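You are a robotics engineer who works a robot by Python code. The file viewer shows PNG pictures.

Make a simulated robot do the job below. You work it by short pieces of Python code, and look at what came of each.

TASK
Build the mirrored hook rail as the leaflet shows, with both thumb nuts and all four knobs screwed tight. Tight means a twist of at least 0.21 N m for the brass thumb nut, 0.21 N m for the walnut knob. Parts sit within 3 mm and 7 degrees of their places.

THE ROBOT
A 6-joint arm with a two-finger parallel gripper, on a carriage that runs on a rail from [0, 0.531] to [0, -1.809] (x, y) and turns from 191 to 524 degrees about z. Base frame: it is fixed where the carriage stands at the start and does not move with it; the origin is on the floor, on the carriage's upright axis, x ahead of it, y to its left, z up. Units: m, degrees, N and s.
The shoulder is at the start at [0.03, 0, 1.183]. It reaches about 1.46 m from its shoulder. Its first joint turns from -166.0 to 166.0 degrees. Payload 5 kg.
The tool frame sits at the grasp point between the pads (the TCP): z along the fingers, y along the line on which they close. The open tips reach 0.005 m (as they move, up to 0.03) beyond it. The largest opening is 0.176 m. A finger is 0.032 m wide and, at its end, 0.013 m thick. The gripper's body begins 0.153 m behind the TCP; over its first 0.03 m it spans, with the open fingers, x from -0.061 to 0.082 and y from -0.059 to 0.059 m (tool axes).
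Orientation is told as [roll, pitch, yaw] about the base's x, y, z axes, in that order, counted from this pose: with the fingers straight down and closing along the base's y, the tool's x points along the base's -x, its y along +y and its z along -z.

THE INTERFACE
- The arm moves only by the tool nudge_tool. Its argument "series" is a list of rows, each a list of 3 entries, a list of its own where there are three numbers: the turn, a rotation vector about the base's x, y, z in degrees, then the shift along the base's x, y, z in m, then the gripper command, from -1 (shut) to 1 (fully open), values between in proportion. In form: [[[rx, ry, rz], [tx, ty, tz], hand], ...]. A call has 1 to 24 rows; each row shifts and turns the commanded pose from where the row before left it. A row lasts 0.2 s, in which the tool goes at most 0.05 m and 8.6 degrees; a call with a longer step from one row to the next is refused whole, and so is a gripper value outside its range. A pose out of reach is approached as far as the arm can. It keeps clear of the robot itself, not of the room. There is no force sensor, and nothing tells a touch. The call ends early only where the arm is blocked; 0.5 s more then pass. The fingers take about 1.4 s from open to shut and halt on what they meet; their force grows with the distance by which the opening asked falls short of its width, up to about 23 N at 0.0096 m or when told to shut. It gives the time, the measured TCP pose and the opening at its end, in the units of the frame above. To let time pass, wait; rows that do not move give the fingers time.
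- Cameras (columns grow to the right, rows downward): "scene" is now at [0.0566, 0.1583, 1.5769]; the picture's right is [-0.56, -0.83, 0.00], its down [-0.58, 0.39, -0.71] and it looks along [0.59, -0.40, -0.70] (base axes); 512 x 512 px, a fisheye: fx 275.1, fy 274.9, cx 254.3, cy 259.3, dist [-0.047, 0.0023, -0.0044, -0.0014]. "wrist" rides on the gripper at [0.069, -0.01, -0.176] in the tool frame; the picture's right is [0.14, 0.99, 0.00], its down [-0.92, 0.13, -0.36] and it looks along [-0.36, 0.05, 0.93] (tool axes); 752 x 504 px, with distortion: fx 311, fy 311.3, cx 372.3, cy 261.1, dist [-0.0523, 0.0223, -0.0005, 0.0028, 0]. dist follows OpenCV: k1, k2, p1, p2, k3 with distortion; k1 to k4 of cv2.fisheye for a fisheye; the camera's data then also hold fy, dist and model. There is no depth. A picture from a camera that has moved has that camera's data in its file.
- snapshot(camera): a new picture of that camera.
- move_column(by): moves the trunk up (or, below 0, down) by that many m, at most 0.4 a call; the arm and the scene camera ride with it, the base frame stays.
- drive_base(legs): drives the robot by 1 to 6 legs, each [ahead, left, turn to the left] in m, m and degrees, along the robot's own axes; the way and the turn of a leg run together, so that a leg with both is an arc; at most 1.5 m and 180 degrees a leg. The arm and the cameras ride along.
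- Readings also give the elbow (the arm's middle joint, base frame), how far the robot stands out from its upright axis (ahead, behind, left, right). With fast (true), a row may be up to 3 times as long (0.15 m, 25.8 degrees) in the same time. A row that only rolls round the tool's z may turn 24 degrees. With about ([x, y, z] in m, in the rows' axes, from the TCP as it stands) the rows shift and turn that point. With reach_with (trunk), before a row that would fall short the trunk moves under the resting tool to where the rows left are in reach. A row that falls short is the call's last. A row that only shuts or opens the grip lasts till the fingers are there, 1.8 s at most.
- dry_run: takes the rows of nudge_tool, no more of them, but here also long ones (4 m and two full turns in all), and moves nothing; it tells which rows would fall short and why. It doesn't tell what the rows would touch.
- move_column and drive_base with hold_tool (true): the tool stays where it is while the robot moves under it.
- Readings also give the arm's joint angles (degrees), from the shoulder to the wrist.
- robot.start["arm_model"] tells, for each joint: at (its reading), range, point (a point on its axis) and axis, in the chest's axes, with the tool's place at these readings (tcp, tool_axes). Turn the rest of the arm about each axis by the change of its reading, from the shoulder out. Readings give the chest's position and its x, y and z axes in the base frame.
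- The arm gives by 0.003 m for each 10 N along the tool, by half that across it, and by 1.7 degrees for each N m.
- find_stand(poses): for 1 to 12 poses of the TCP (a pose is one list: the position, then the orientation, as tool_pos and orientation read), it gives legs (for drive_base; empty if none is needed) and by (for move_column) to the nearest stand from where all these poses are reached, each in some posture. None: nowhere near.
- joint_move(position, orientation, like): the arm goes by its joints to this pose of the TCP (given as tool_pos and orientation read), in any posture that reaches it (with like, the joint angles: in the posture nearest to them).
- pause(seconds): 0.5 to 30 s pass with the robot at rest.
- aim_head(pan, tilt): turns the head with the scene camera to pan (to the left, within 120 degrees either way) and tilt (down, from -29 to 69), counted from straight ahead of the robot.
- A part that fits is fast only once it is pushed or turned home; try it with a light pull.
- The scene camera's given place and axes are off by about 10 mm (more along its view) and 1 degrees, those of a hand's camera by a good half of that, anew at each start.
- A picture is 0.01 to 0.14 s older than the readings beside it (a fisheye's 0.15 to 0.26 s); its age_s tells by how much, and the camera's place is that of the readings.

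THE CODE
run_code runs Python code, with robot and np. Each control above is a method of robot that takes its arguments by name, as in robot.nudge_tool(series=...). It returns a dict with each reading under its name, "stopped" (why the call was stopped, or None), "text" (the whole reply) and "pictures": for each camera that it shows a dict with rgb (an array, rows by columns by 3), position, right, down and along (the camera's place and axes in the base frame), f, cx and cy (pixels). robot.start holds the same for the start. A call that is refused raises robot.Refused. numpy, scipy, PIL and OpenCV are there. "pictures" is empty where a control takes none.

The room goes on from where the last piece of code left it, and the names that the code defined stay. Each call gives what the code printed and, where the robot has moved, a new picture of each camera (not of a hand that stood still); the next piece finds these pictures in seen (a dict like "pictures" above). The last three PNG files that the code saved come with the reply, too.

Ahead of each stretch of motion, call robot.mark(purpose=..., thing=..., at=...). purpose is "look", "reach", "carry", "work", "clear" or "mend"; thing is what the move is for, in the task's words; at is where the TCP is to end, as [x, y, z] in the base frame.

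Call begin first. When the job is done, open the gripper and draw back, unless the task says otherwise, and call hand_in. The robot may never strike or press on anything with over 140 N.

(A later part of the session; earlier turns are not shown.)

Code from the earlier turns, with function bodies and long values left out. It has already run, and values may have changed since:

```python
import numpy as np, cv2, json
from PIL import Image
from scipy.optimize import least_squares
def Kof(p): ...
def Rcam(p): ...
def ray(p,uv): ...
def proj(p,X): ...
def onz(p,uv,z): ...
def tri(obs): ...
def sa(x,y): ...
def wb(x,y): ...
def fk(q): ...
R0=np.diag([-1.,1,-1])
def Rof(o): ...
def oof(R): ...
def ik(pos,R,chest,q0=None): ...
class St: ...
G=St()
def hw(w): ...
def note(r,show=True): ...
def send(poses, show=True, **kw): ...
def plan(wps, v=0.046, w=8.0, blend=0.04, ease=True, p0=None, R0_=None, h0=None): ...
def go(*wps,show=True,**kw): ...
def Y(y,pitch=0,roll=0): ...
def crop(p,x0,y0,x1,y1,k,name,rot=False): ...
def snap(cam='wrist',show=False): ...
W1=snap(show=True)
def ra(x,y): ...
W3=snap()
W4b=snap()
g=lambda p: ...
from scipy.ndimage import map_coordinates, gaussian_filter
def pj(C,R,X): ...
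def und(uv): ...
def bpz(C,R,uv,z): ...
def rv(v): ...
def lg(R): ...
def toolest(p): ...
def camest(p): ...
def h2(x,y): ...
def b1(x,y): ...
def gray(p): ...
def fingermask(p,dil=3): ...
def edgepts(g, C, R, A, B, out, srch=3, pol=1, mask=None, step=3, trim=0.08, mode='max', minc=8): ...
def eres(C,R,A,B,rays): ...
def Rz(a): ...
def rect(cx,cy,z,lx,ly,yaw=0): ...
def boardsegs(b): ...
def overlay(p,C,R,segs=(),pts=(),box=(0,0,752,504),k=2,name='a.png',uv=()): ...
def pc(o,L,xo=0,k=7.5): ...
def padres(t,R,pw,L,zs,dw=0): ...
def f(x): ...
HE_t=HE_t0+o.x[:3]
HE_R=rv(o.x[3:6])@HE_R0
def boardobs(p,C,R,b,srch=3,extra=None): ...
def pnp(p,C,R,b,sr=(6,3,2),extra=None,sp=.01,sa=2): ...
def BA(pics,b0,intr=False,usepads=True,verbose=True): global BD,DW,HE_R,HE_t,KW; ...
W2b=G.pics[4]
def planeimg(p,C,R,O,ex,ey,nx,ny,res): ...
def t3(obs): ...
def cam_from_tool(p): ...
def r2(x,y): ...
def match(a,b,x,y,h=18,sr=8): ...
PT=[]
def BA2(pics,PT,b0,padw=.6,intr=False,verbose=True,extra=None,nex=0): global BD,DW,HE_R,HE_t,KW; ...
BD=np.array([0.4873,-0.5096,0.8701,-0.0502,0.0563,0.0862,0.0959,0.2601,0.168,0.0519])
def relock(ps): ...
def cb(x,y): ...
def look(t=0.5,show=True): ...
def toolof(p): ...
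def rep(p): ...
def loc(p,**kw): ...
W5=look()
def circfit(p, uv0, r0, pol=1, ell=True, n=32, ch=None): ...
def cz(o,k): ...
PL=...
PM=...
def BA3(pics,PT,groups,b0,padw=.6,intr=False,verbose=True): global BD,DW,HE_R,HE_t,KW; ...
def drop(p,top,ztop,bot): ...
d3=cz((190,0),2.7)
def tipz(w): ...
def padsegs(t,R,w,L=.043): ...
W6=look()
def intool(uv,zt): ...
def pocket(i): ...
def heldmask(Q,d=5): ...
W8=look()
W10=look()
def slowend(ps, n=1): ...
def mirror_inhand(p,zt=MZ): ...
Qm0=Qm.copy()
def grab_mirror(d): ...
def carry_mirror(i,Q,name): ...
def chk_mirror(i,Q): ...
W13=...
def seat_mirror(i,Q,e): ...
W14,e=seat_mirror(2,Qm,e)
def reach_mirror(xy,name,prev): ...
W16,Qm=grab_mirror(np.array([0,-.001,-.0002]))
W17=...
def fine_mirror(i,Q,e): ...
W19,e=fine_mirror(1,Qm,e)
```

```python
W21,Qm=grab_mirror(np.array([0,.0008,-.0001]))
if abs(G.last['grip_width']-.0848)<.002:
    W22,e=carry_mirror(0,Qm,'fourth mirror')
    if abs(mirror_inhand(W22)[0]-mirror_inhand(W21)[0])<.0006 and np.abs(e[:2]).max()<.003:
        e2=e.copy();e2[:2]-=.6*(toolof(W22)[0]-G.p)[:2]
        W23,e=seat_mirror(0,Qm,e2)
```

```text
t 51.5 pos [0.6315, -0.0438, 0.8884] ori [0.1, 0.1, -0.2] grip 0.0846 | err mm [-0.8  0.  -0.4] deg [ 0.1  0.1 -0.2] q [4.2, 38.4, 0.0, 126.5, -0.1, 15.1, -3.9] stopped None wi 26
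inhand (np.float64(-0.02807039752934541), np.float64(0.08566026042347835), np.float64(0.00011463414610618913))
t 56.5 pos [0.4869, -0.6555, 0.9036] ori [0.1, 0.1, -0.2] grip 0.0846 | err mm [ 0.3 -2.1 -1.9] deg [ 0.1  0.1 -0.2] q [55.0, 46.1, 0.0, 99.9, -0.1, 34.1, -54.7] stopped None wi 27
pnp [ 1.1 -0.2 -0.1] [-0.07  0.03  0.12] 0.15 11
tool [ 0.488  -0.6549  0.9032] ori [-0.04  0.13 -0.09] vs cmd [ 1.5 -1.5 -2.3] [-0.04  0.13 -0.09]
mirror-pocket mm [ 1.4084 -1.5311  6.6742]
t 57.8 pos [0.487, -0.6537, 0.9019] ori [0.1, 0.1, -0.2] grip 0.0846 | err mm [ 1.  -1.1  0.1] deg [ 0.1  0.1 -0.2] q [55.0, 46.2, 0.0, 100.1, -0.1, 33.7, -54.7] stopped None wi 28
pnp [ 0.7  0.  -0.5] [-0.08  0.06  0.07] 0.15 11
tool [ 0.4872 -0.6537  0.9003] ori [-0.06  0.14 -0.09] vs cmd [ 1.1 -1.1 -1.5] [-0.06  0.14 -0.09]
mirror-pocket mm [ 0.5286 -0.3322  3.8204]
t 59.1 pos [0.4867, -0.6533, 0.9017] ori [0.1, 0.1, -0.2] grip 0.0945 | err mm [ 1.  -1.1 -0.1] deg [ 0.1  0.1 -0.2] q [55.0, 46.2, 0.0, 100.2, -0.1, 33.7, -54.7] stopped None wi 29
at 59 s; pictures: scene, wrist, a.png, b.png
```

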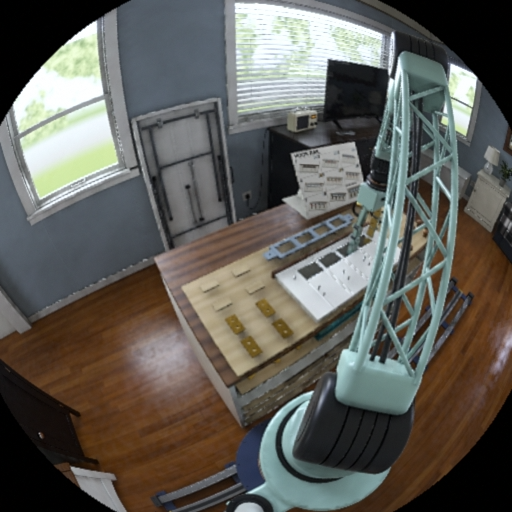

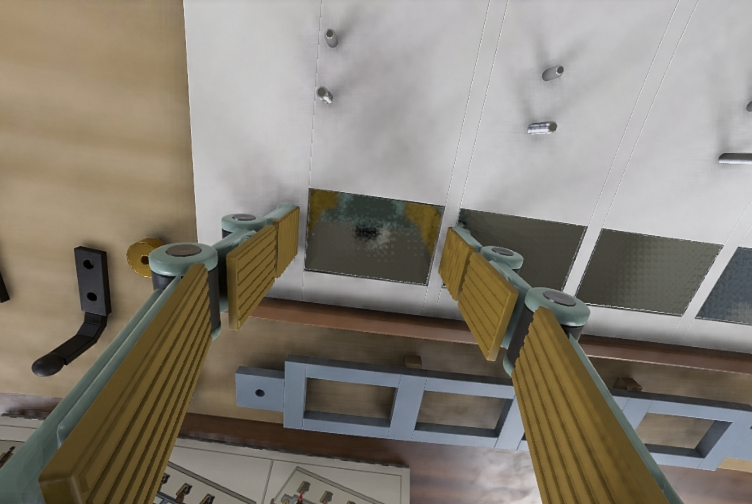

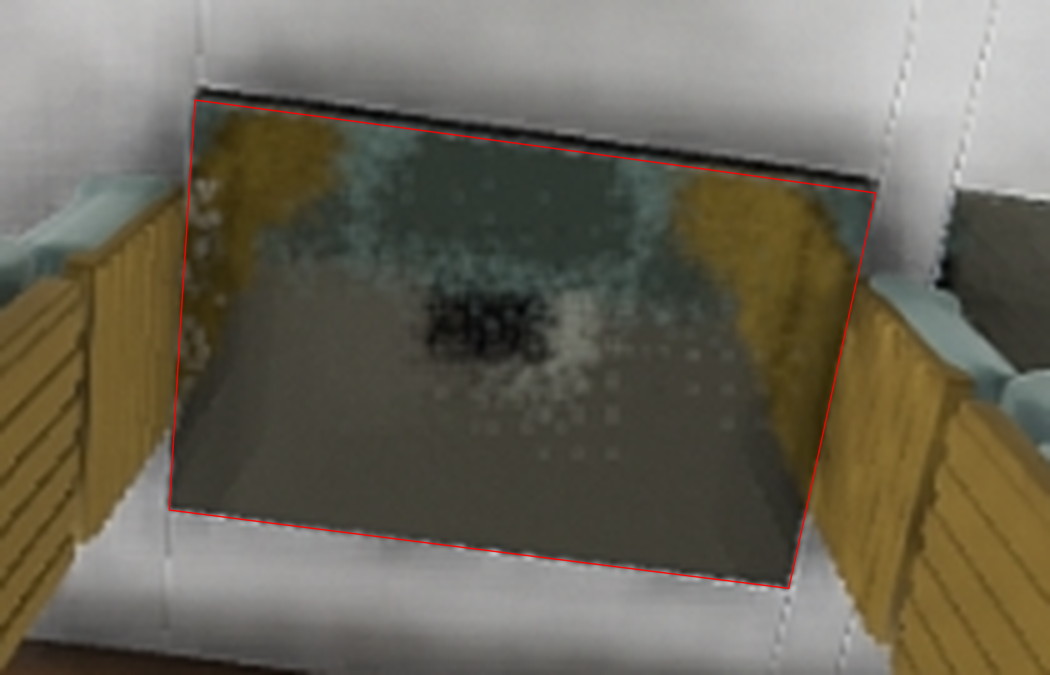

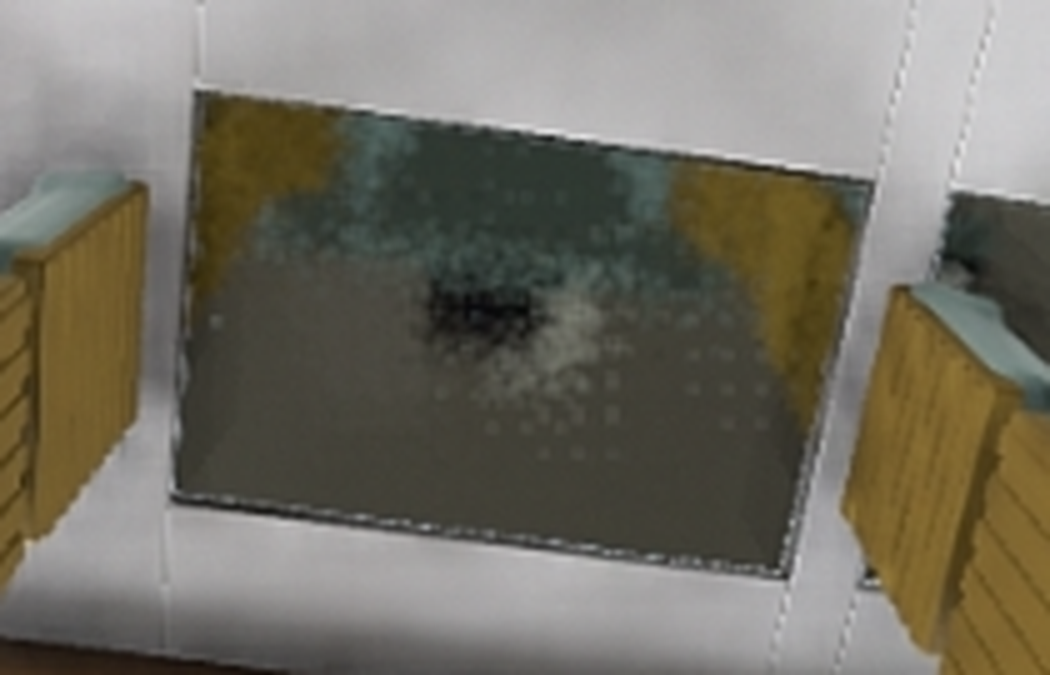

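```python
W23['xm']=heldmask(Qm0);_=loc(W23,extra=W23['xm'])
W14['xm']=heldmask(Qm0);_=loc(W14,extra=W14['xm'])
W19['xm']=heldmask(Qm0);_=loc(W19,extra=W19['xm'])
XX=BA3([W1,W2b,W3,W4b,W5,W6,W8,W10,W13,W17,W22,W14,W19,W23],PT,[PL,PM[:5]],BD,padw=1.)
def ortho(p,x0,x1,y0,y1,z,res=.0004,name=None,grid=0.01):
    # rows: x down, columns: y to the right
    im,_=planeimg(p,p['C'],p['R'],np.array([x0,y0,z]),np.array([0,1.,0]),np.array([1.,0,0]),int((y1-y0)/res),int((x1-x0)/res),res)
    im=np.ascontiguousarray(im)
    if name: Image.fromarray(im).save(name)
    return im
Image.fromarray(np.vstack([ortho(p,.575,.685,-.77,-.25,.872,.00033) for p in (W3,W4b,W14,W23)])).save('a.png')
```

```text
pnp [ 0.8  0.1 -0.5] [-0.09  0.09  0.05] 0.15 10
tool [ 0.4868 -0.6533  0.9002] ori [-0.06  0.17 -0.11] vs cmd [ 1.2 -1.1 -1.7] [-0.06  0.17 -0.11]
pnp [ 0.7 -0.6 -0.9] [-0.07 -0.04  0.06] 0.09 11
tool [ 0.4857 -0.4612  0.8983] ori [ 0.02  0.03 -0.17] vs cmd [ 0.4  0.1 -1.7] [ 0.02  0.03 -0.17]
pnp [-0.3 -0.  -0.7] [-0.07  0.01  0.1 ] 0.13 12
tool [ 0.4859 -0.5574  0.8996] ori [-0.2  -0.05  0.18] vs cmd [-0.2 -0.4  0.3] [-0.2  -0.05  0.18]
cost 188.5663519876365 5228 he mm [-9.6692  3.3085  8.6559] [0.4752 0.1878 1.1727] deg [0.2947 0.1597 0.173 ]
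b [ 0.4868 -0.5093  0.8717 -0.0054  0.0564  0.0863  0.0959  0.26    0.1678  0.0519]
pads [ 0.3246 -0.3909  2.9037  4.8809 18.1626 25.8797] intr [0. 0. 0. 0. 0.] [0.005 0.005 0.005 0.01  0.01 ]
[-0.9  0.6 -0.1] [ 0.02 -0.01 -0.03] vs cmd [1.5 1.  0.9] [0.21 0.64 0.02]
[-0.1 -0.3 -0.4] [-0.02  0.01 -0.  ] vs cmd [0.8 1.9 0.1] [0.23 0.55 0.1 ]
[0.1 0.1 0.7] [-0.05 -0.09  0.  ] vs cmd [-1.7  0.6 -1. ] [-0.47 -0.95 -0.22]
[-0.4  0.4 -0.2] [ 0.06  0.02 -0.  ] vs cmd [-2.1 -3.4  0.4] [ 0.05 -0.14  0.13]
[ 0.5 -0.4  0.5] [ 0.08 -0.09  0.01] vs cmd [-0.2 -0.1  1.7] [ 0.18 -0.27 -0.09]
[-0.3  0.   1.1] [ 0.01  0.01 -0.06] vs cmd [-0.6  0.6 -0.1] [ 0.   -0.19 -0.01]
[-0.   0.7  0.7] [ 0.04  0.01 -0.01] vs cmd [-0.5  0.3  0.6] [0.04 0.03 0.16]
[ 0.6 -0.1 -0.3] [ 0.08 -0.05  0.02] vs cmd [-1.  -0.2 -0.2] [ 0.02 -0.01  0.1 ]
[-0.5 -0.1 -1.3] [ 0.03 -0.04  0.02] vs cmd [ 0.6  0.  -0.2] [-0.06  0.04 -0.17]
[-0.3 -0.   0.2] [-0.02  0.04 -0.02] vs cmd [ 0.6 -0.3  0.5] [-0.15 -0.04  0.15]
[ 0.7 -0.1  0.2] [-0.05  0.01  0.07] vs cmd [ 1.2 -1.4 -2. ] [-0.02  0.11 -0.14]
[ 0.7 -0.6 -0.5] [-0.09 -0.03  0.02] vs cmd [ 0.3  0.2 -1.4] [ 0.01  0.03 -0.2 ]
[-0.5 -0.1 -0.4] [-0.02  0.01  0.06] vs cmd [-0.4 -0.4  0.6] [-0.15 -0.05  0.14]
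[ 0.3 -0.  -0.3] [-0.06  0.04  0.01] vs cmd [ 0.9 -1.  -1.4] [-0.04  0.12 -0.15]
z [0.8637 0.8623 0.8636 0.8639 0.8631 0.8621 0.8635 0.8633]
z [0.8638 0.863  0.8637 0.8642 0.8644]
at 59 s; pictures: a.png
```

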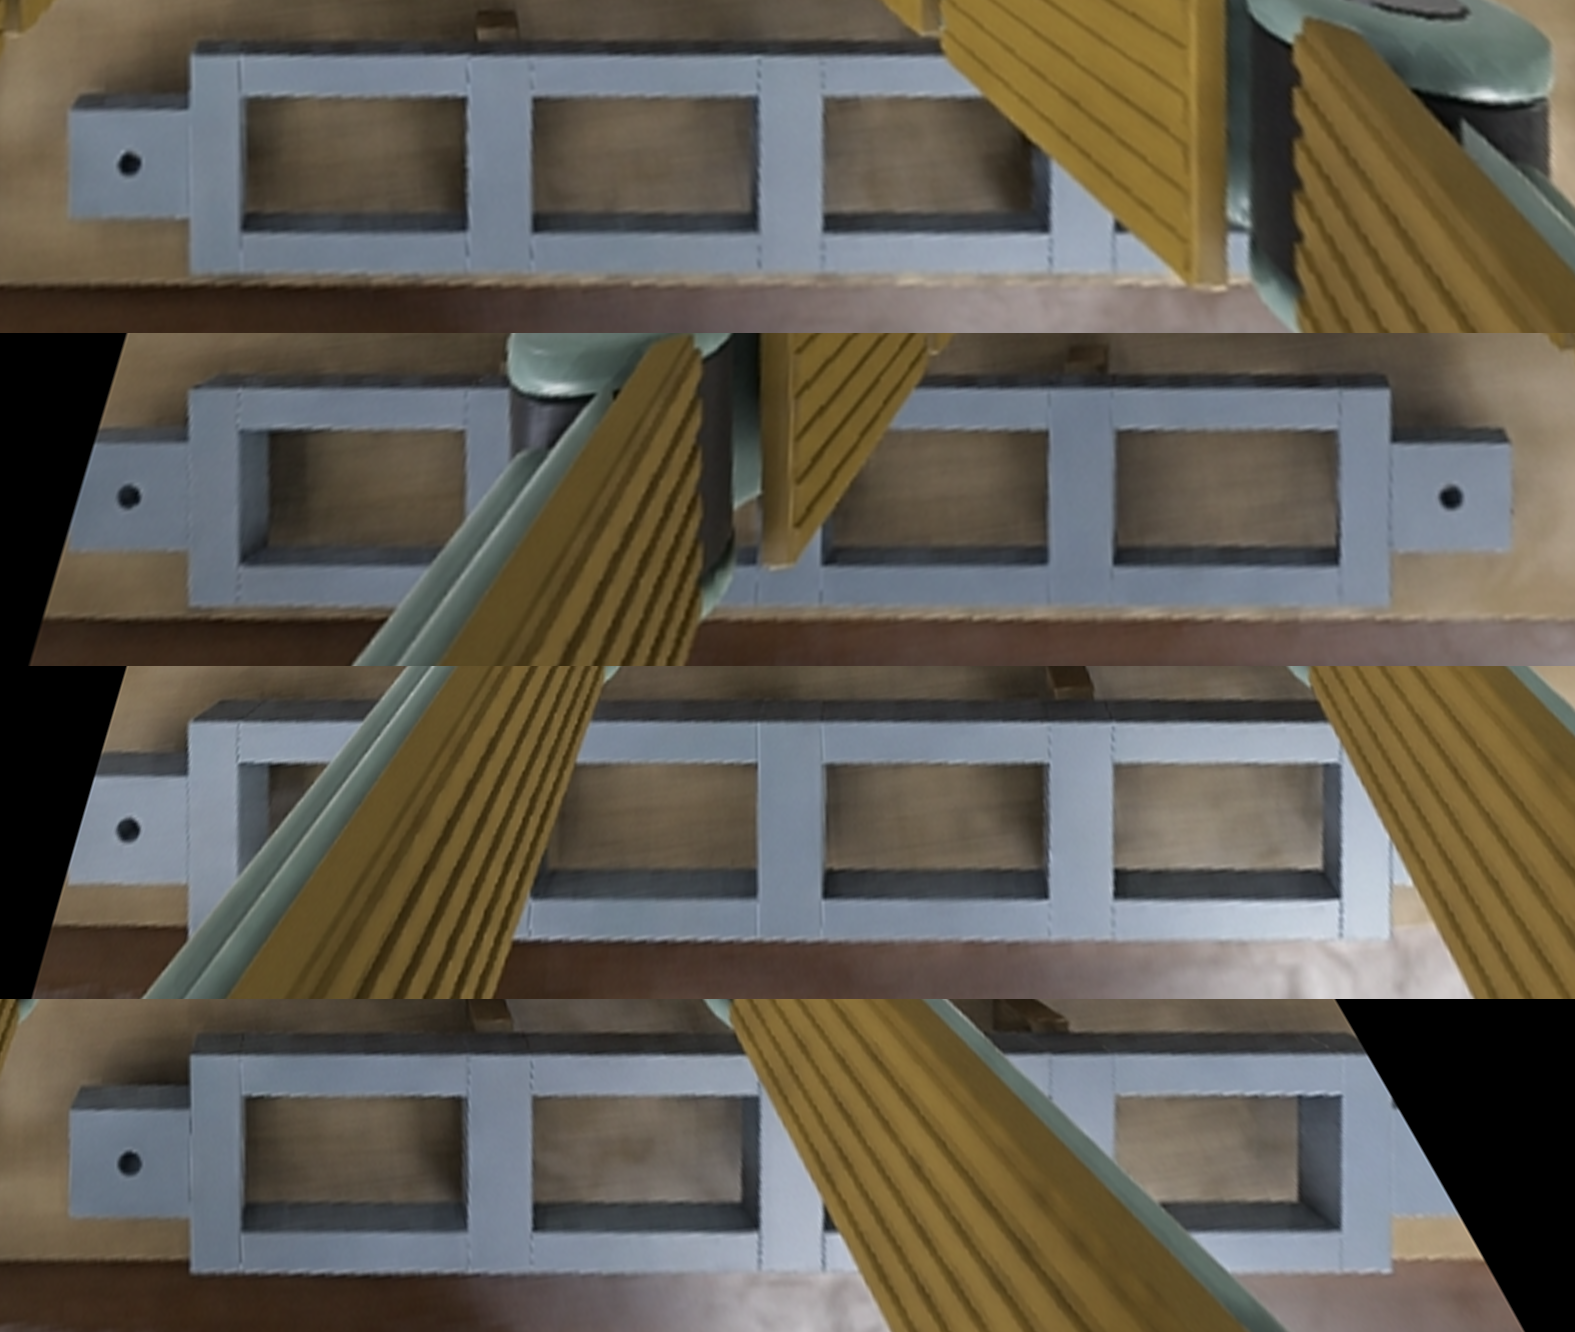

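```python
def tiles(items,half=22,k=6,cols=6,name='a.png',draw=None):
    T=[];info=[]
    for p,X in items:
        u=pj(p['C'],p['R'],X)[0];x0=int(round(u[0]))-half;y0=int(round(u[1]))-half
        pad=np.pad(p['rgb'],((100,100),(100,100),(0,0)));x0=int(np.clip(x0,-100,752+100-2*half));y0=int(np.clip(y0,-100,604-2*half))
        im=np.array(Image.fromarray(pad[y0+100:y0+100+2*half,x0+100:x0+100+2*half]).resize((2*half*k,2*half*k),Image.LANCZOS))
        if draw:
            for L in draw(X):
                cv2.polylines(im,[np.round(((pj(p['C'],p['R'],L)-[x0,y0]+.5)*k-.5)*16).astype(np.int32)],False,(255,0,0),1,cv2.LINE_AA,4)
        T.append(im);info.append((p,x0,y0))
    while len(T)%cols:T.append(np.zeros_like(T[0]))
    Image.fromarray(np.vstack([np.hstack(T[i:i+cols]) for i in range(0,len(T),cols)])).save(name)
    def click(x,y):
        S=2*half*k;i=int(y//S)*cols+int(x//S);p,x0,y0=info[i]
        return p,np.array([x0+(x%S+.5)/k-.5,y0+(y%S+.5)/k-.5])
    return click
def circ(c,r,n=24): return np.array(c)+r*np.c_[np.cos(np.linspace(0,2*np.pi,n+1)),np.sin(np.linspace(0,2*np.pi,n+1)),np.zeros(n+1)]
print(bpz(W3['C'],W3['R'],[d3(314,275),d3(688,332),d3(1045,387),d3(1390,440),d3(319,181),d3(707,234),d3(1077,294),d3(1437,348),d3(190,515)],BD[2]))
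print(t3([(W3['C'],W3['R'],d3(1083,387)),(W4b['C'],W4b['R'],np.array(h2(555,169))-[.95,.12]),(W1['C'],W1['R'],b1(1300,359))]))
print(t3([(W3['C'],W3['R'],d3(1100,289)),(W4b['C'],W4b['R'],np.array(h2(565,90))-[.95,.12]),(W1['C'],W1['R'],b1(1323,294))]))
```

```text
[[ 0.4057 -0.6889  0.8717]
 [ 0.407  -0.5681  0.8717]
 [ 0.4068 -0.4482  0.8717]
 [ 0.4072 -0.3277  0.8717]
 [ 0.3793 -0.6891  0.8717]
 [ 0.3785 -0.5683  0.8717]
 [ 0.3788 -0.4482  0.8717]
 [ 0.379  -0.3286  0.8717]
 [ 0.487  -0.728   0.8717]]
(array([ 0.4066, -0.4495,  0.8926]), [[-0.5, 0.0], [0.2, -0.7], [0.0, 0.4]])
(array([ 0.3784, -0.4495,  0.8836]), [[-0.6, -0.2], [0.2, -0.4], [0.2, 0.4]])
at 59 s; pictures: none, as the robot has not moved
```

```python
ZB=BD[2]
SY=[-0.5093+(i-1.5)*0.120 for i in range(4)]
STL=[np.array([0.4068,y,0.8930]) for y in SY];STS=[np.array([0.3788,y,0.8840]) for y in SY]
STF=[np.array([0.4868,-0.7273,0.8907]),np.array([0.4868,-0.2913,0.8907])]
def dstud(X):
    T=np.array(X);T[2]=2*X[2]-ZB;B=np.array([X[0],X[1],ZB]);return [circ(T,.002),circ(B,.003)]
mid=lambda X:np.array([X[0],X[1],(X[2]+ZB)/2])
it=[(W23,mid(STL[0])),(W19,mid(STL[0])),(W23,mid(STL[1])),(W14,mid(STL[1])),(W19,mid(STL[2])),(W10,mid(STL[2])),
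(W14,mid(STL[3])),(W10,mid(STL[3])),(W23,mid(STS[0])),(W23,mid(STS[1])),(W19,mid(STS[2])),(W10,mid(STS[2])),
(W14,mid(STS[3])),(W10,mid(STS[3])),(W19,mid(STF[0])),(W3,mid(STF[0])),(W14,mid(STF[1])),(W6,mid(STF[1]))]
ck=tiles(it,half=22,k=6,draw=dstud)
```

```text
at 59 s; pictures: a.png
```

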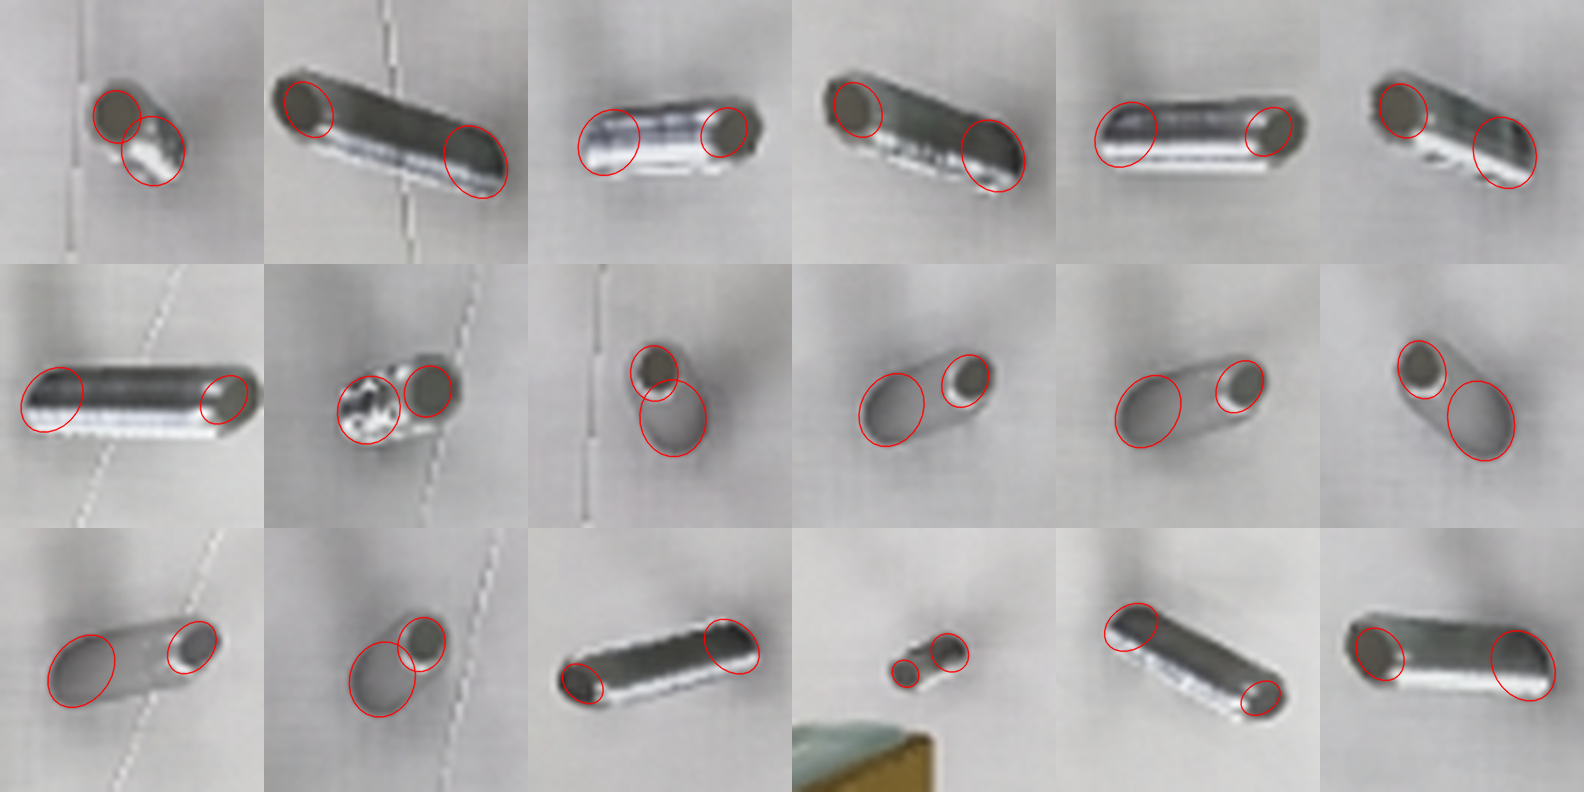

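```python
for a in STL: a[2]=0.8935
for a in STF: a[2]=0.8910
FR=np.array([0.6290,-0.5092,0.8718])
tg=np.array([FR[0],FR[1],0.8945])
robot.mark(purpose='reach',thing='frame',at=tg.tolist())
r=send(slowend(plan([(G.p+[0,0,0.045],Y(0),hw(0.094)),([tg[0],tg[1],0.942],None,hw(0.044)),(tg+[0,0,0.014],),(tg,)],v=0.03,blend=0.025)))
W24=look()
def framesegs(c,R=np.eye(3),th=0):
    S=[]
    for i in range(4): S+=[e+(-1,) for e in rect(0,(i-1.5)*.096,0,.045,.075)]
    S+=[e+(0,) for e in rect(0,0,0,.072,.396)]
    return [(c+R@a,c+R@b,R@o,p) for a,b,o,p in S]
overlay(W24,W24['C'],W24['R'],segs=framesegs(FR))
```

```text
t 62.0 pos [0.629, -0.5103, 0.8931] ori [0.2, 0.2, -0.1] grip 0.0447 | err mm [ 0.  -1.1 -1.4] deg [ 0.2  0.2 -0.1] q [40.4, 46.2, 0.0, 101.7, -0.1, 32.3, -40.2] stopped None wi 30
t 62.5 pos [0.6288, -0.5103, 0.8934] ori [0.2, 0.1, -0.1] grip 0.0447 | err mm [-0.2 -1.1 -1.1] deg [ 0.2  0.1 -0.1] q [40.4, 46.1, 0.0, 101.7, 0.0, 32.2, -40.3] stopped None wi 30
at 62 s; pictures: scene, wrist, a.png
```

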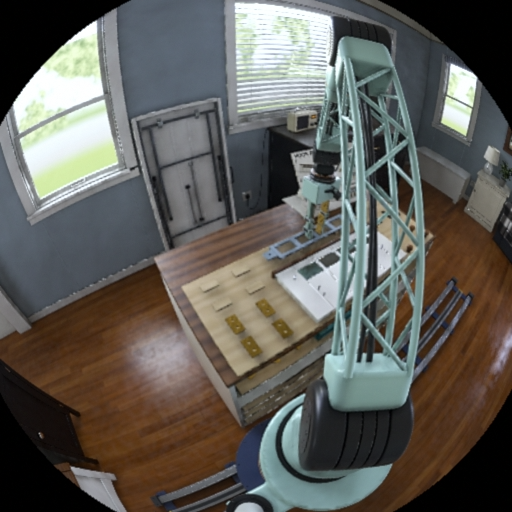

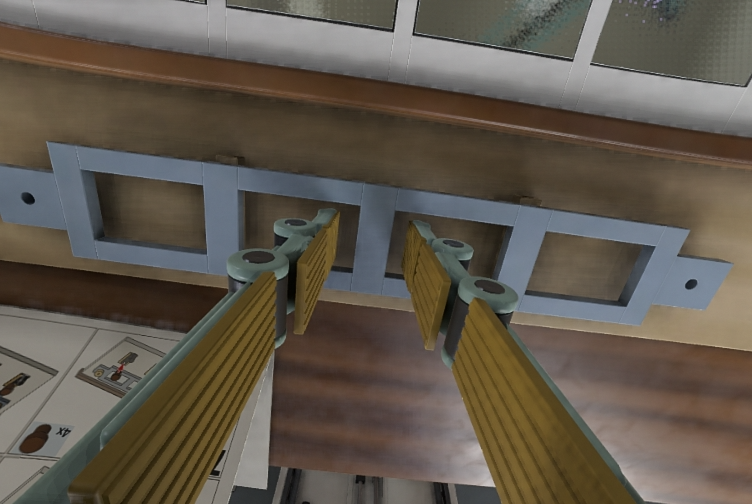

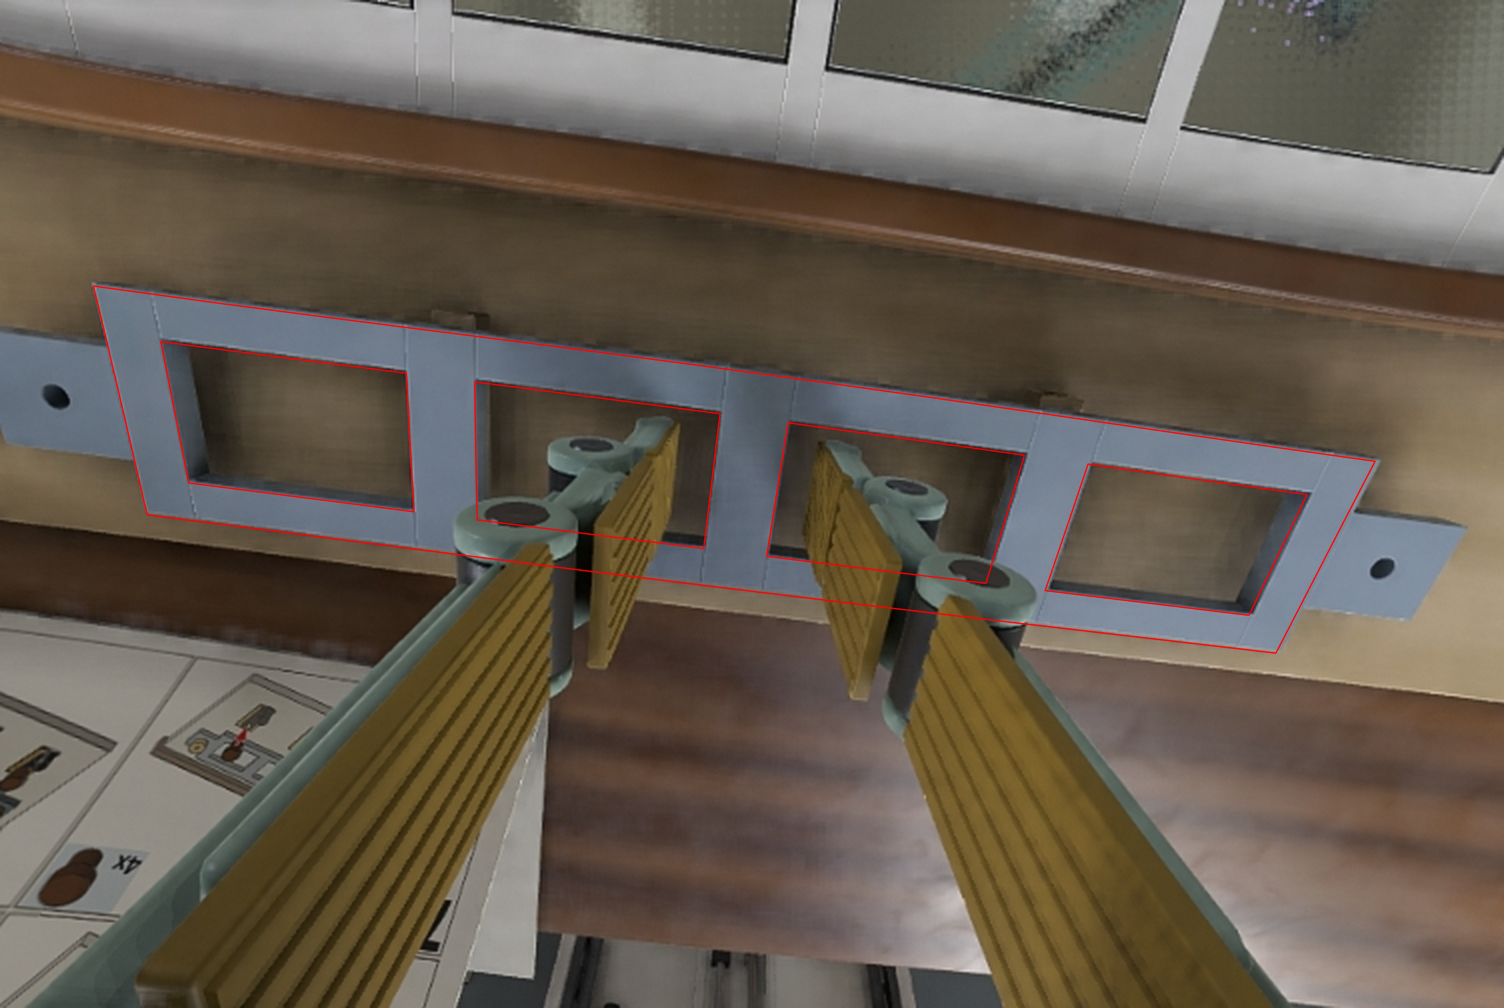

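```python
def chan(p,kind):
    a=p['rgb'].astype(np.float32)
    if kind=='gray': return gray(p)
    if kind=='b': return a[...,2]
    if kind=='br': return a[...,2]-a[...,0]
def fitobj(p,segfn,c0,R0_,ch='b',sr=(5,3,2),mask=None,C=None,R=None,sp=(.01,.01,.01),sa=(3,3,3),minc=8,mode='max'):
    # pose of an object, in the tool frame unless a camera pose is given
    C=HE_t if C is None else C;R=HE_R if R is None else R;g=chan(p,ch) if isinstance(ch,str) else ch;x=np.zeros(6)
    for srch in sr:
        S=segfn(c0+x[:3],rv(x[3:])@R0_);O=[]
        for i,(A,B,out,pol) in enumerate(S):
            uv=edgepts(g,C,R,A,B,out,srch,pol,mask,minc=minc,mode=mode)
            if len(uv)>=3:O.append((i,und(uv),uv))
        def f(x):
            S=segfn(c0+x[:3],rv(x[3:])@R0_)
            return np.r_[np.concatenate([eres(C,R,S[i][0],S[i][1],ry) for i,ry,_ in O])/.3,x[:3]/np.array(sp),x[3:]/np.radians(sa)]
        o=least_squares(f,x,loss='cauchy',x_scale=1e-3);x=o.x
    return c0+x[:3],rv(x[3:])@R0_,O,np.median(np.abs(o.fun))*.3
def fsegs(c,R):
    S=[]
    for i in range(4): S+=[e+(1,) for e in rect(0,(i-1.5)*.096,0,.045,.075)]
    S+=[e+(-1,) for e in rect(0,0,0,.072,.396)]
    return [(c+R@a,c+R@b,R@o,p) for a,b,o,p in S]
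c,Rf,O,e=fitobj(W24,fsegs,np.array([0,0,.022]),R0,mask=fingermask(W24));print(c,np.degrees(lg(Rf@R0.T)),e,len(O))
p1=G.p+[0,c[1],0.0229-c[2]]
send([(p1,G.R,hw(0.03)),(p1,G.R,hw(0.008)),(p1,G.R,hw(0.008))],show=False)
W25=look()
cF,RF,O,e=fitobj(W25,fsegs,np.array([0,0,.022]),R0,mask=fingermask(W25));print(cF,np.degrees(lg(RF@R0.T)),e,len(O))
overlay(W25,HE_t,HE_R,uv=np.vstack([o[2] for o in O]),pts=[cF+RF@[0,.218,0],cF+RF@[0,-.218,0]],box=(0,120,752,380))
```

```text
[0.0002 0.0009 0.0204] [ 0.0676 -0.0662 -0.0947] 0.0678352836919925 20
t 63.8 pos [0.63, -0.5078, 0.8953] ori [0.1, 0.0, -0.1] grip 0.0213 | err mm [ 1.   0.5 -1.7] deg [ 0.1 -0.  -0.1] q [40.3, 45.9, 0.0, 101.9, -0.1, 32.2, -40.2] stopped None wi 31
[-0.0001 -0.0002  0.0228] [-0.0136  0.0263 -0.0607] 0.05686984487994525 18
at 64 s; pictures: scene, wrist, a.png
```

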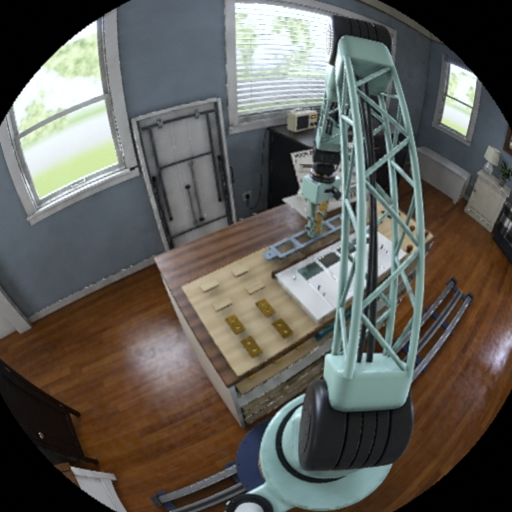

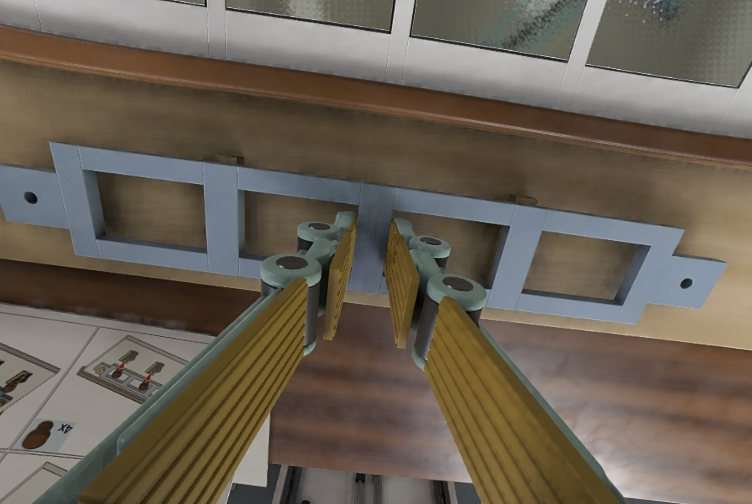

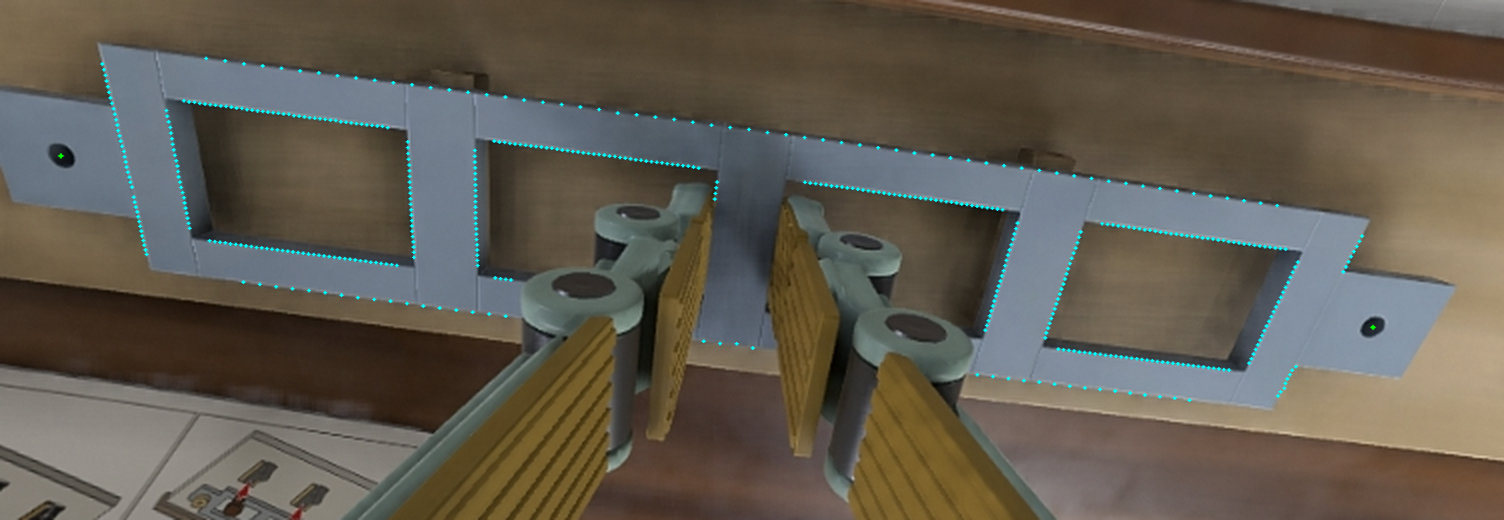

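```python
def polymask(C,R,polys,d=3):
    m=np.zeros((504,752),np.uint8)
    for Q in polys:
        Q=np.array(Q);Qd=np.vstack([Q[i]+(Q[(i+1)%len(Q)]-Q[i])*np.linspace(0,1,8)[:,None] for i in range(len(Q))])
        cv2.fillPoly(m,[cv2.convexHull(np.round(pj(C,R,Qd)).astype(np.int32)) if len(Q)>4 else np.round(pj(C,R,Qd)).astype(np.int32)],1)
    return cv2.dilate(m,np.ones((2*d+1,2*d+1),np.uint8))>0
def box(c,R,x0,x1,y0,y1,z0,z1): return [c+R@np.array([x,y,z]) for z in(z0,z1) for x,y in((x0,y0),(x0,y1),(x1,y1),(x1,y0))]
def framepolys(c,R):
    P=[]
    for j in range(8):
        y0=-.198+j*.0495
        P+=[box(c,R,-.036,-.0225,y0,y0+.0495,0,-.008),box(c,R,.0225,.036,y0,y0+.0495,0,-.008)]
    for y0,y1 in((-.198,-.1815),(-.1065,-.0855),(-.0105,.0105),(.0855,.1065),(.1815,.198)): P.append(box(c,R,-.036,.036,y0,y1,0,-.008))
    P+=[box(c,R,-.018,.018,-.238,-.198,0,-.008),box(c,R,-.018,.018,.198,.238,0,-.008)]
    return P
def pintip(p,C,R,X):
    g=gray(p);u=pj(C,R,X)[0]
    if not(10<u[0]<742 and 10<u[1]<494): return None
    gs=gaussian_filter(g,1.3)-gaussian_filter(g,3.0)
    x0,y0=int(round(u[0])),int(round(u[1]));w=gs[y0-4:y0+5,x0-4:x0+5];j,i=np.unravel_index(w.argmin(),w.shape)
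    if min(i,j)==0 or max(i,j)==8 or w.min()>-8: return None
    dx=.5*(w[j,i-1]-w[j,i+1])/(w[j,i-1]-2*w[j,i]+w[j,i+1]);dy=.5*(w[j-1,i]-w[j+1,i])/(w[j-1,i]-2*w[j,i]+w[j+1,i])
    return np.array([x0-4+i+dx,y0-4+j+dy])
for k,X in enumerate(STS):
    ob=[(p['C'],p['R'],pintip(p,p['C'],p['R'],X)) for p in (W3,W4b,W8,W10,W13,W14,W17,W19,W22,W23)];ob=[o for o in ob if o[2] is not None]
    Xn,e=t3(ob);print(Xn,Xn-X,e);STS[k]=Xn
tg=np.array([0.4868,-0.5093,0.8910+0.003+0.008])-R0@cF
robot.mark(purpose='carry',thing='frame',at=[tg[0],tg[1],0.9025])
r=send(slowend(plan([(G.p+[0,0,0.048],),([tg[0],tg[1],0.943],Y(0.05)),(tg,)],v=0.024,blend=0.02)))
W26=look()
```

```text
[ 0.3784 -0.6893  0.884 ] [-0.0004  0.      0.    ] [[0.0, 0.0], [-0.2, 0.2], [0.2, -0.3]]
[ 0.3788 -0.569   0.8853] [-0.      0.0003  0.0013] [[-0.3, 0.3], [-0.3, -0.1], [0.3, -0.6], [0.3, -0.3], [-0.1, 0.1], [-0.1, 0.8], [0.4, -0.4], [0.1, -0.1]]
[ 0.3788 -0.4492  0.8852] [-0.      0.0001  0.0012] [[0.2, 0.2], [0.1, 0.3], [-0.1, -0.7], [0.3, -0.8], [-0.5, 0.2], [-0.5, 0.8], [-0.1, -0.2], [0.2, -0.1]]
[ 0.3785 -0.3289  0.8843] [-0.0003  0.0004  0.0003] [[0.2, 0.1], [0.0, 0.5], [0.2, 0.0], [-0.3, 0.2], [0.2, -0.8], [-0.1, -0.3]]
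t 66.4 pos [0.4873, -0.509, 0.9248] ori [0.2, 0.2, -0.1] grip 0.0213 | err mm [0.6 0.1 0. ] deg [ 0.2   0.2  -0.15] q [48.1, 38.8, 0.0, 115.6, -0.1, 25.8, -47.9] stopped None wi 32
t 66.9 pos [0.4872, -0.509, 0.9249] ori [0.2, 0.1, -0.1] grip 0.0213 | err mm [0.5 0.1 0.1] deg [ 0.2   0.1  -0.15] q [48.1, 38.8, 0.0, 115.7, -0.1, 25.7, -47.9] stopped None wi 32
at 67 s; pictures: scene, wrist
```

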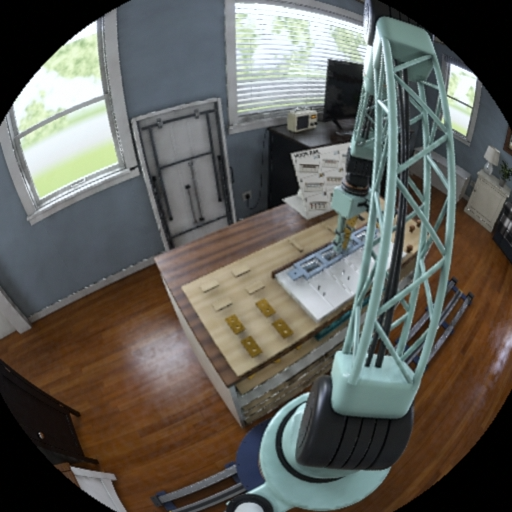

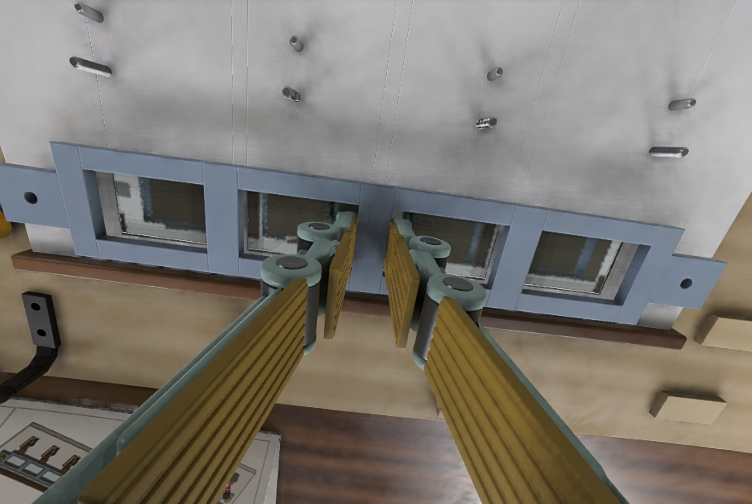

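```python
STS=[np.array([0.3787,y,0.8847]) for y in SY]
def loc2(p,extra=None,pins=(0,1,2,3),pts=(),sr=(5,3,2),sp=.0015,sa=.15,show=True,segs=None):
    C0,R0_=cam_from_tool(p);C,R=C0,R0_;S=boardsegs(BD);x=np.zeros(6)
    for srch in sr:
        O=boardobs(p,C,R,BD,srch,extra)
        PP=[(STS[k],pintip(p,C,R,STS[k])) for k in pins];PP=[a for a in PP if a[1] is not None and (extra is None or not extra[int(a[1][1]),int(a[1][0])])]+list(pts)
        def f(x):
            Cc,Rc=C0+x[:3],rv(x[3:])@R0_
            r=[eres(Cc,Rc,S[i][0],S[i][1],ry)/.3*.5 for i,ry,_ in O]+[(pj(Cc,Rc,X)[0]-u)/.35 for X,u in PP]
            return np.r_[np.concatenate(r),x[:3]/sp,x[3:]/np.radians(sa)]
        o=least_squares(f,x,loss='soft_l1',x_scale=1e-3);x=o.x;C,R=C0+x[:3],rv(x[3:])@R0_
    p['C'],p['R']=C,R
    sd=np.sqrt(np.diag(np.linalg.inv(o.jac.T@o.jac)))
    if show: print('loc',np.round(x[:3]*1000,1),np.round(np.degrees(x[3:]),2),'edges',[i for i,_,_ in O],'pins',[np.round(pj(C,R,X)[0]-u,1).tolist() for X,u in PP]);rep(p)
    return O
def frame_check(p):
    g=gray(p)
    hs=[circfit(p,pj(HE_t,HE_R,cF+RF@[0,y,0])[0],5.5)[0] for y in(-.218,.218)]
    print('hole px shift',[np.round(h-h0,2) for h,h0 in zip(hs,H0)])
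    m=polymask(HE_t,HE_R,framepolys(cF,RF));O=loc2(p,m)
    t,R=toolof(p);E=[t+R@(cF+RF@[0,y,-.008])-STF[k] for k,y in enumerate((-.218,.218))];print('hole-stud mm',np.round(np.array(E)*1000,2))
    return O,np.array(E)
H0=[circfit(W25,pj(HE_t,HE_R,cF+RF@[0,y,0])[0],5.5)[0] for y in(-.218,.218)]
print([H0[k]-pj(HE_t,HE_R,cF+RF@[0,y,0])[0] for k,y in enumerate((-.218,.218))])
O,E=frame_check(W26)
overlay(W26,W26['C'],W26['R'],uv=np.vstack([o[2] for o in O]),segs=[(X,np.array([X[0],X[1],ZB])) for X in STL+STS+STF],box=(0,0,752,380))
```

```text
[array([ 0.4043, -0.096 ]), array([-0.1681, -0.0918])]
hole px shift [array([-0.  , -0.03]), array([-0.07,  0.13])]
loc [ 0.1 -1.2 -1.5] [ 0.14 -0.02  0.07] edges [3, 7, 13, 14, 17] pins [[0.1, 0.0], [0.1, 0.6], [-0.0, 0.8]]
tool [ 0.4869 -0.5102  0.9227] ori [ 0.25  0.1  -0.08] vs cmd [ 0.2 -1.1 -2. ] [ 0.25  0.1  -0.13]
hole-stud mm [[ 0.1  -0.96 -0.02]
 [ 0.23 -0.96  2.  ]]
at 67 s; pictures: a.png
```

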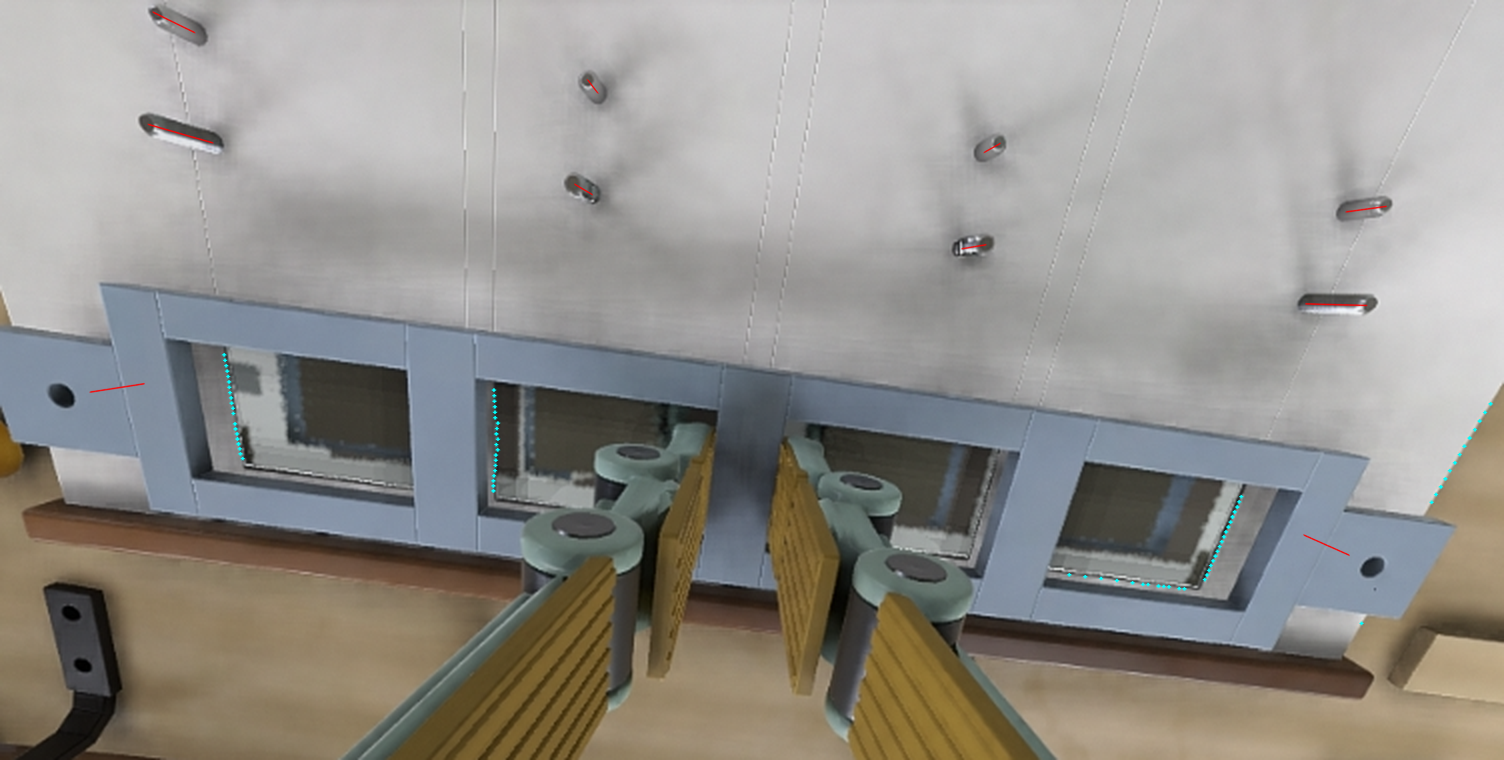

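```python
Rn=rv(np.radians([-0.15,0,0]))@G.R
p0=G.p.copy()
send([(p0+[-.0001,.0008,0],Rn,G.h),(p0+[-.0001,.0009,-.003],Rn,G.h),(p0+[-.0001,.0009,-.006],Rn,G.h),(p0+[-.0001,.0009,-.008],Rn,G.h)],show=False)
W27=look();O,E=frame_check(W27)
ck=tiles([(W27,STF[0]),(W27,STF[1])],half=25,k=10,cols=2)
```

```text
t 68.5 pos [0.4869, -0.5099, 0.9153] ori [0.2, 0.1, -0.1] grip 0.0213 | err mm [ 0.3 -1.7 -1.5] deg [ 0.35  0.1  -0.15] q [48.1, 39.4, 0.0, 115.9, 0.0, 24.9, -48.0] stopped None wi 33
hole px shift [array([-0.  , -0.08]), array([0.13, 0.06])]
loc [-0.2  0.2 -0.6] [ 0.03 -0.02  0.05] edges [3, 13, 17, 18] pins [[0.3, -0.3], [-0.1, 0.0], [0.1, -0.0]]
tool [ 0.4866 -0.5094  0.9146] ori [ 0.16  0.1  -0.06] vs cmd [ 0.  -1.3 -2.1] [ 0.31  0.1  -0.11]
hole-stud mm [[-0.12 -0.29 -7.82]
 [-0.14 -0.29 -6.47]]
at 69 s; pictures: scene, wrist, a.png
```

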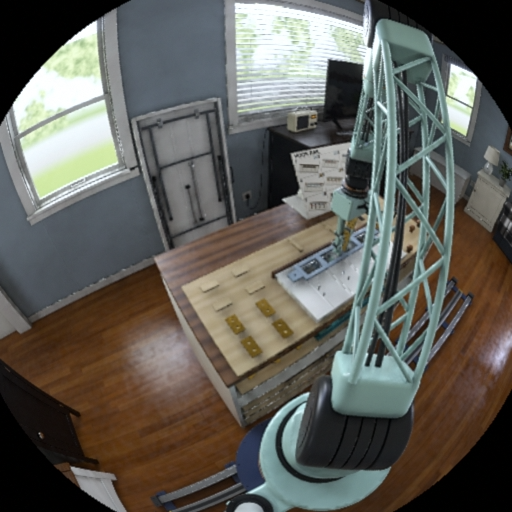

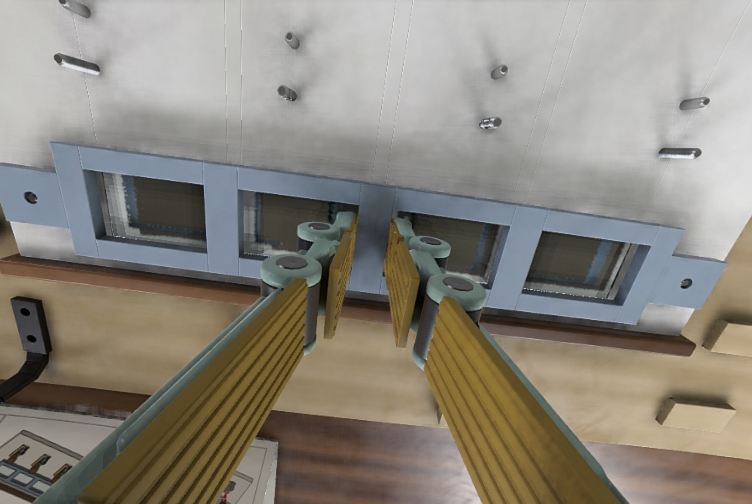

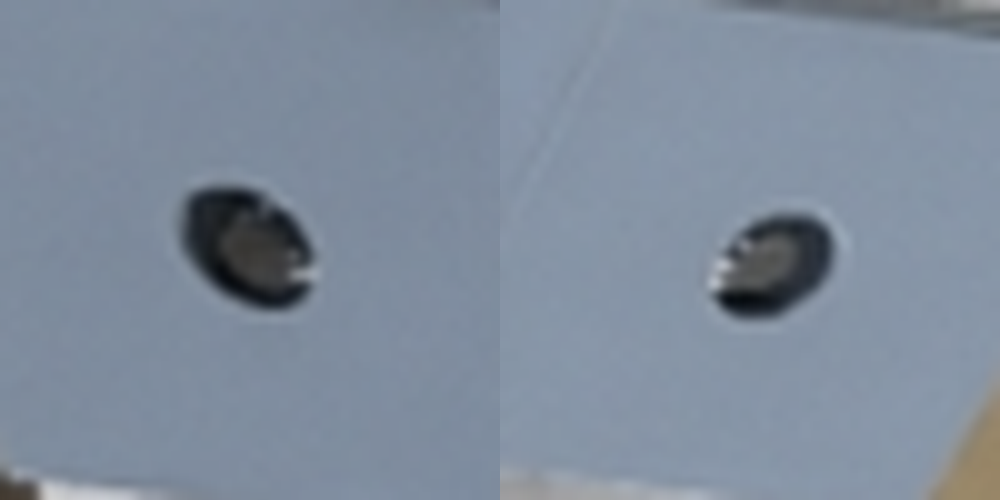

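```python
p0=G.p.copy()
send([(p0+[0,.0002,-.004],G.R,G.h),(p0+[0,.0002,-.008],G.R,G.h),(p0+[0,.0002,-.011],G.R,G.h),(p0+[0,.0002,-.0125],G.R,G.h)],show=False)
W28=look();O,E=frame_check(W28)
if E[:,2].mean()<-.0182:
    send([(G.p,G.R,hw(0.036))],show=False);W29=look()
    ck=tiles([(W29,STF[0]),(W29,STF[1])],half=25,k=10,cols=2)
```

```text
t 70.2 pos [0.4863, -0.5106, 0.9046] ori [0.1, 0.1, -0.1] grip 0.0213 | err mm [-0.3 -2.6  0.3] deg [ 0.25  0.1  -0.15] q [48.1, 40.3, 0.0, 116.1, -0.1, 23.7, -47.8] stopped None wi 34
hole px shift [array([-0.03,  0.81]), array([ 1.19, -0.22])]
loc [-0.1 -0.3 -0.9] [ 0.04 -0.12  0.07] edges [17, 18] pins [[-0.1, -0.3], [-0.0, 0.1], [-0.4, 0.8]]
tool [ 0.4867 -0.5091  0.9031] ori [ 0.12 -0.02 -0.06] vs cmd [ 0.1 -1.1 -1.2] [ 0.27 -0.02 -0.11]
hole-stud mm [[  0.06   0.03 -19.17]
 [  0.05   0.03 -18.16]]
t 71.2 pos [0.4863, -0.5086, 0.9023] ori [0.1, 0.1, -0.1] grip 0.0365 | err mm [-0.3 -0.6 -2. ] deg [ 0.25  0.1  -0.15] q [48.1, 40.4, 0.0, 116.1, -0.1, 23.7, -47.9] stopped None wi 35
at 71 s; pictures: scene, wrist, a.png
```

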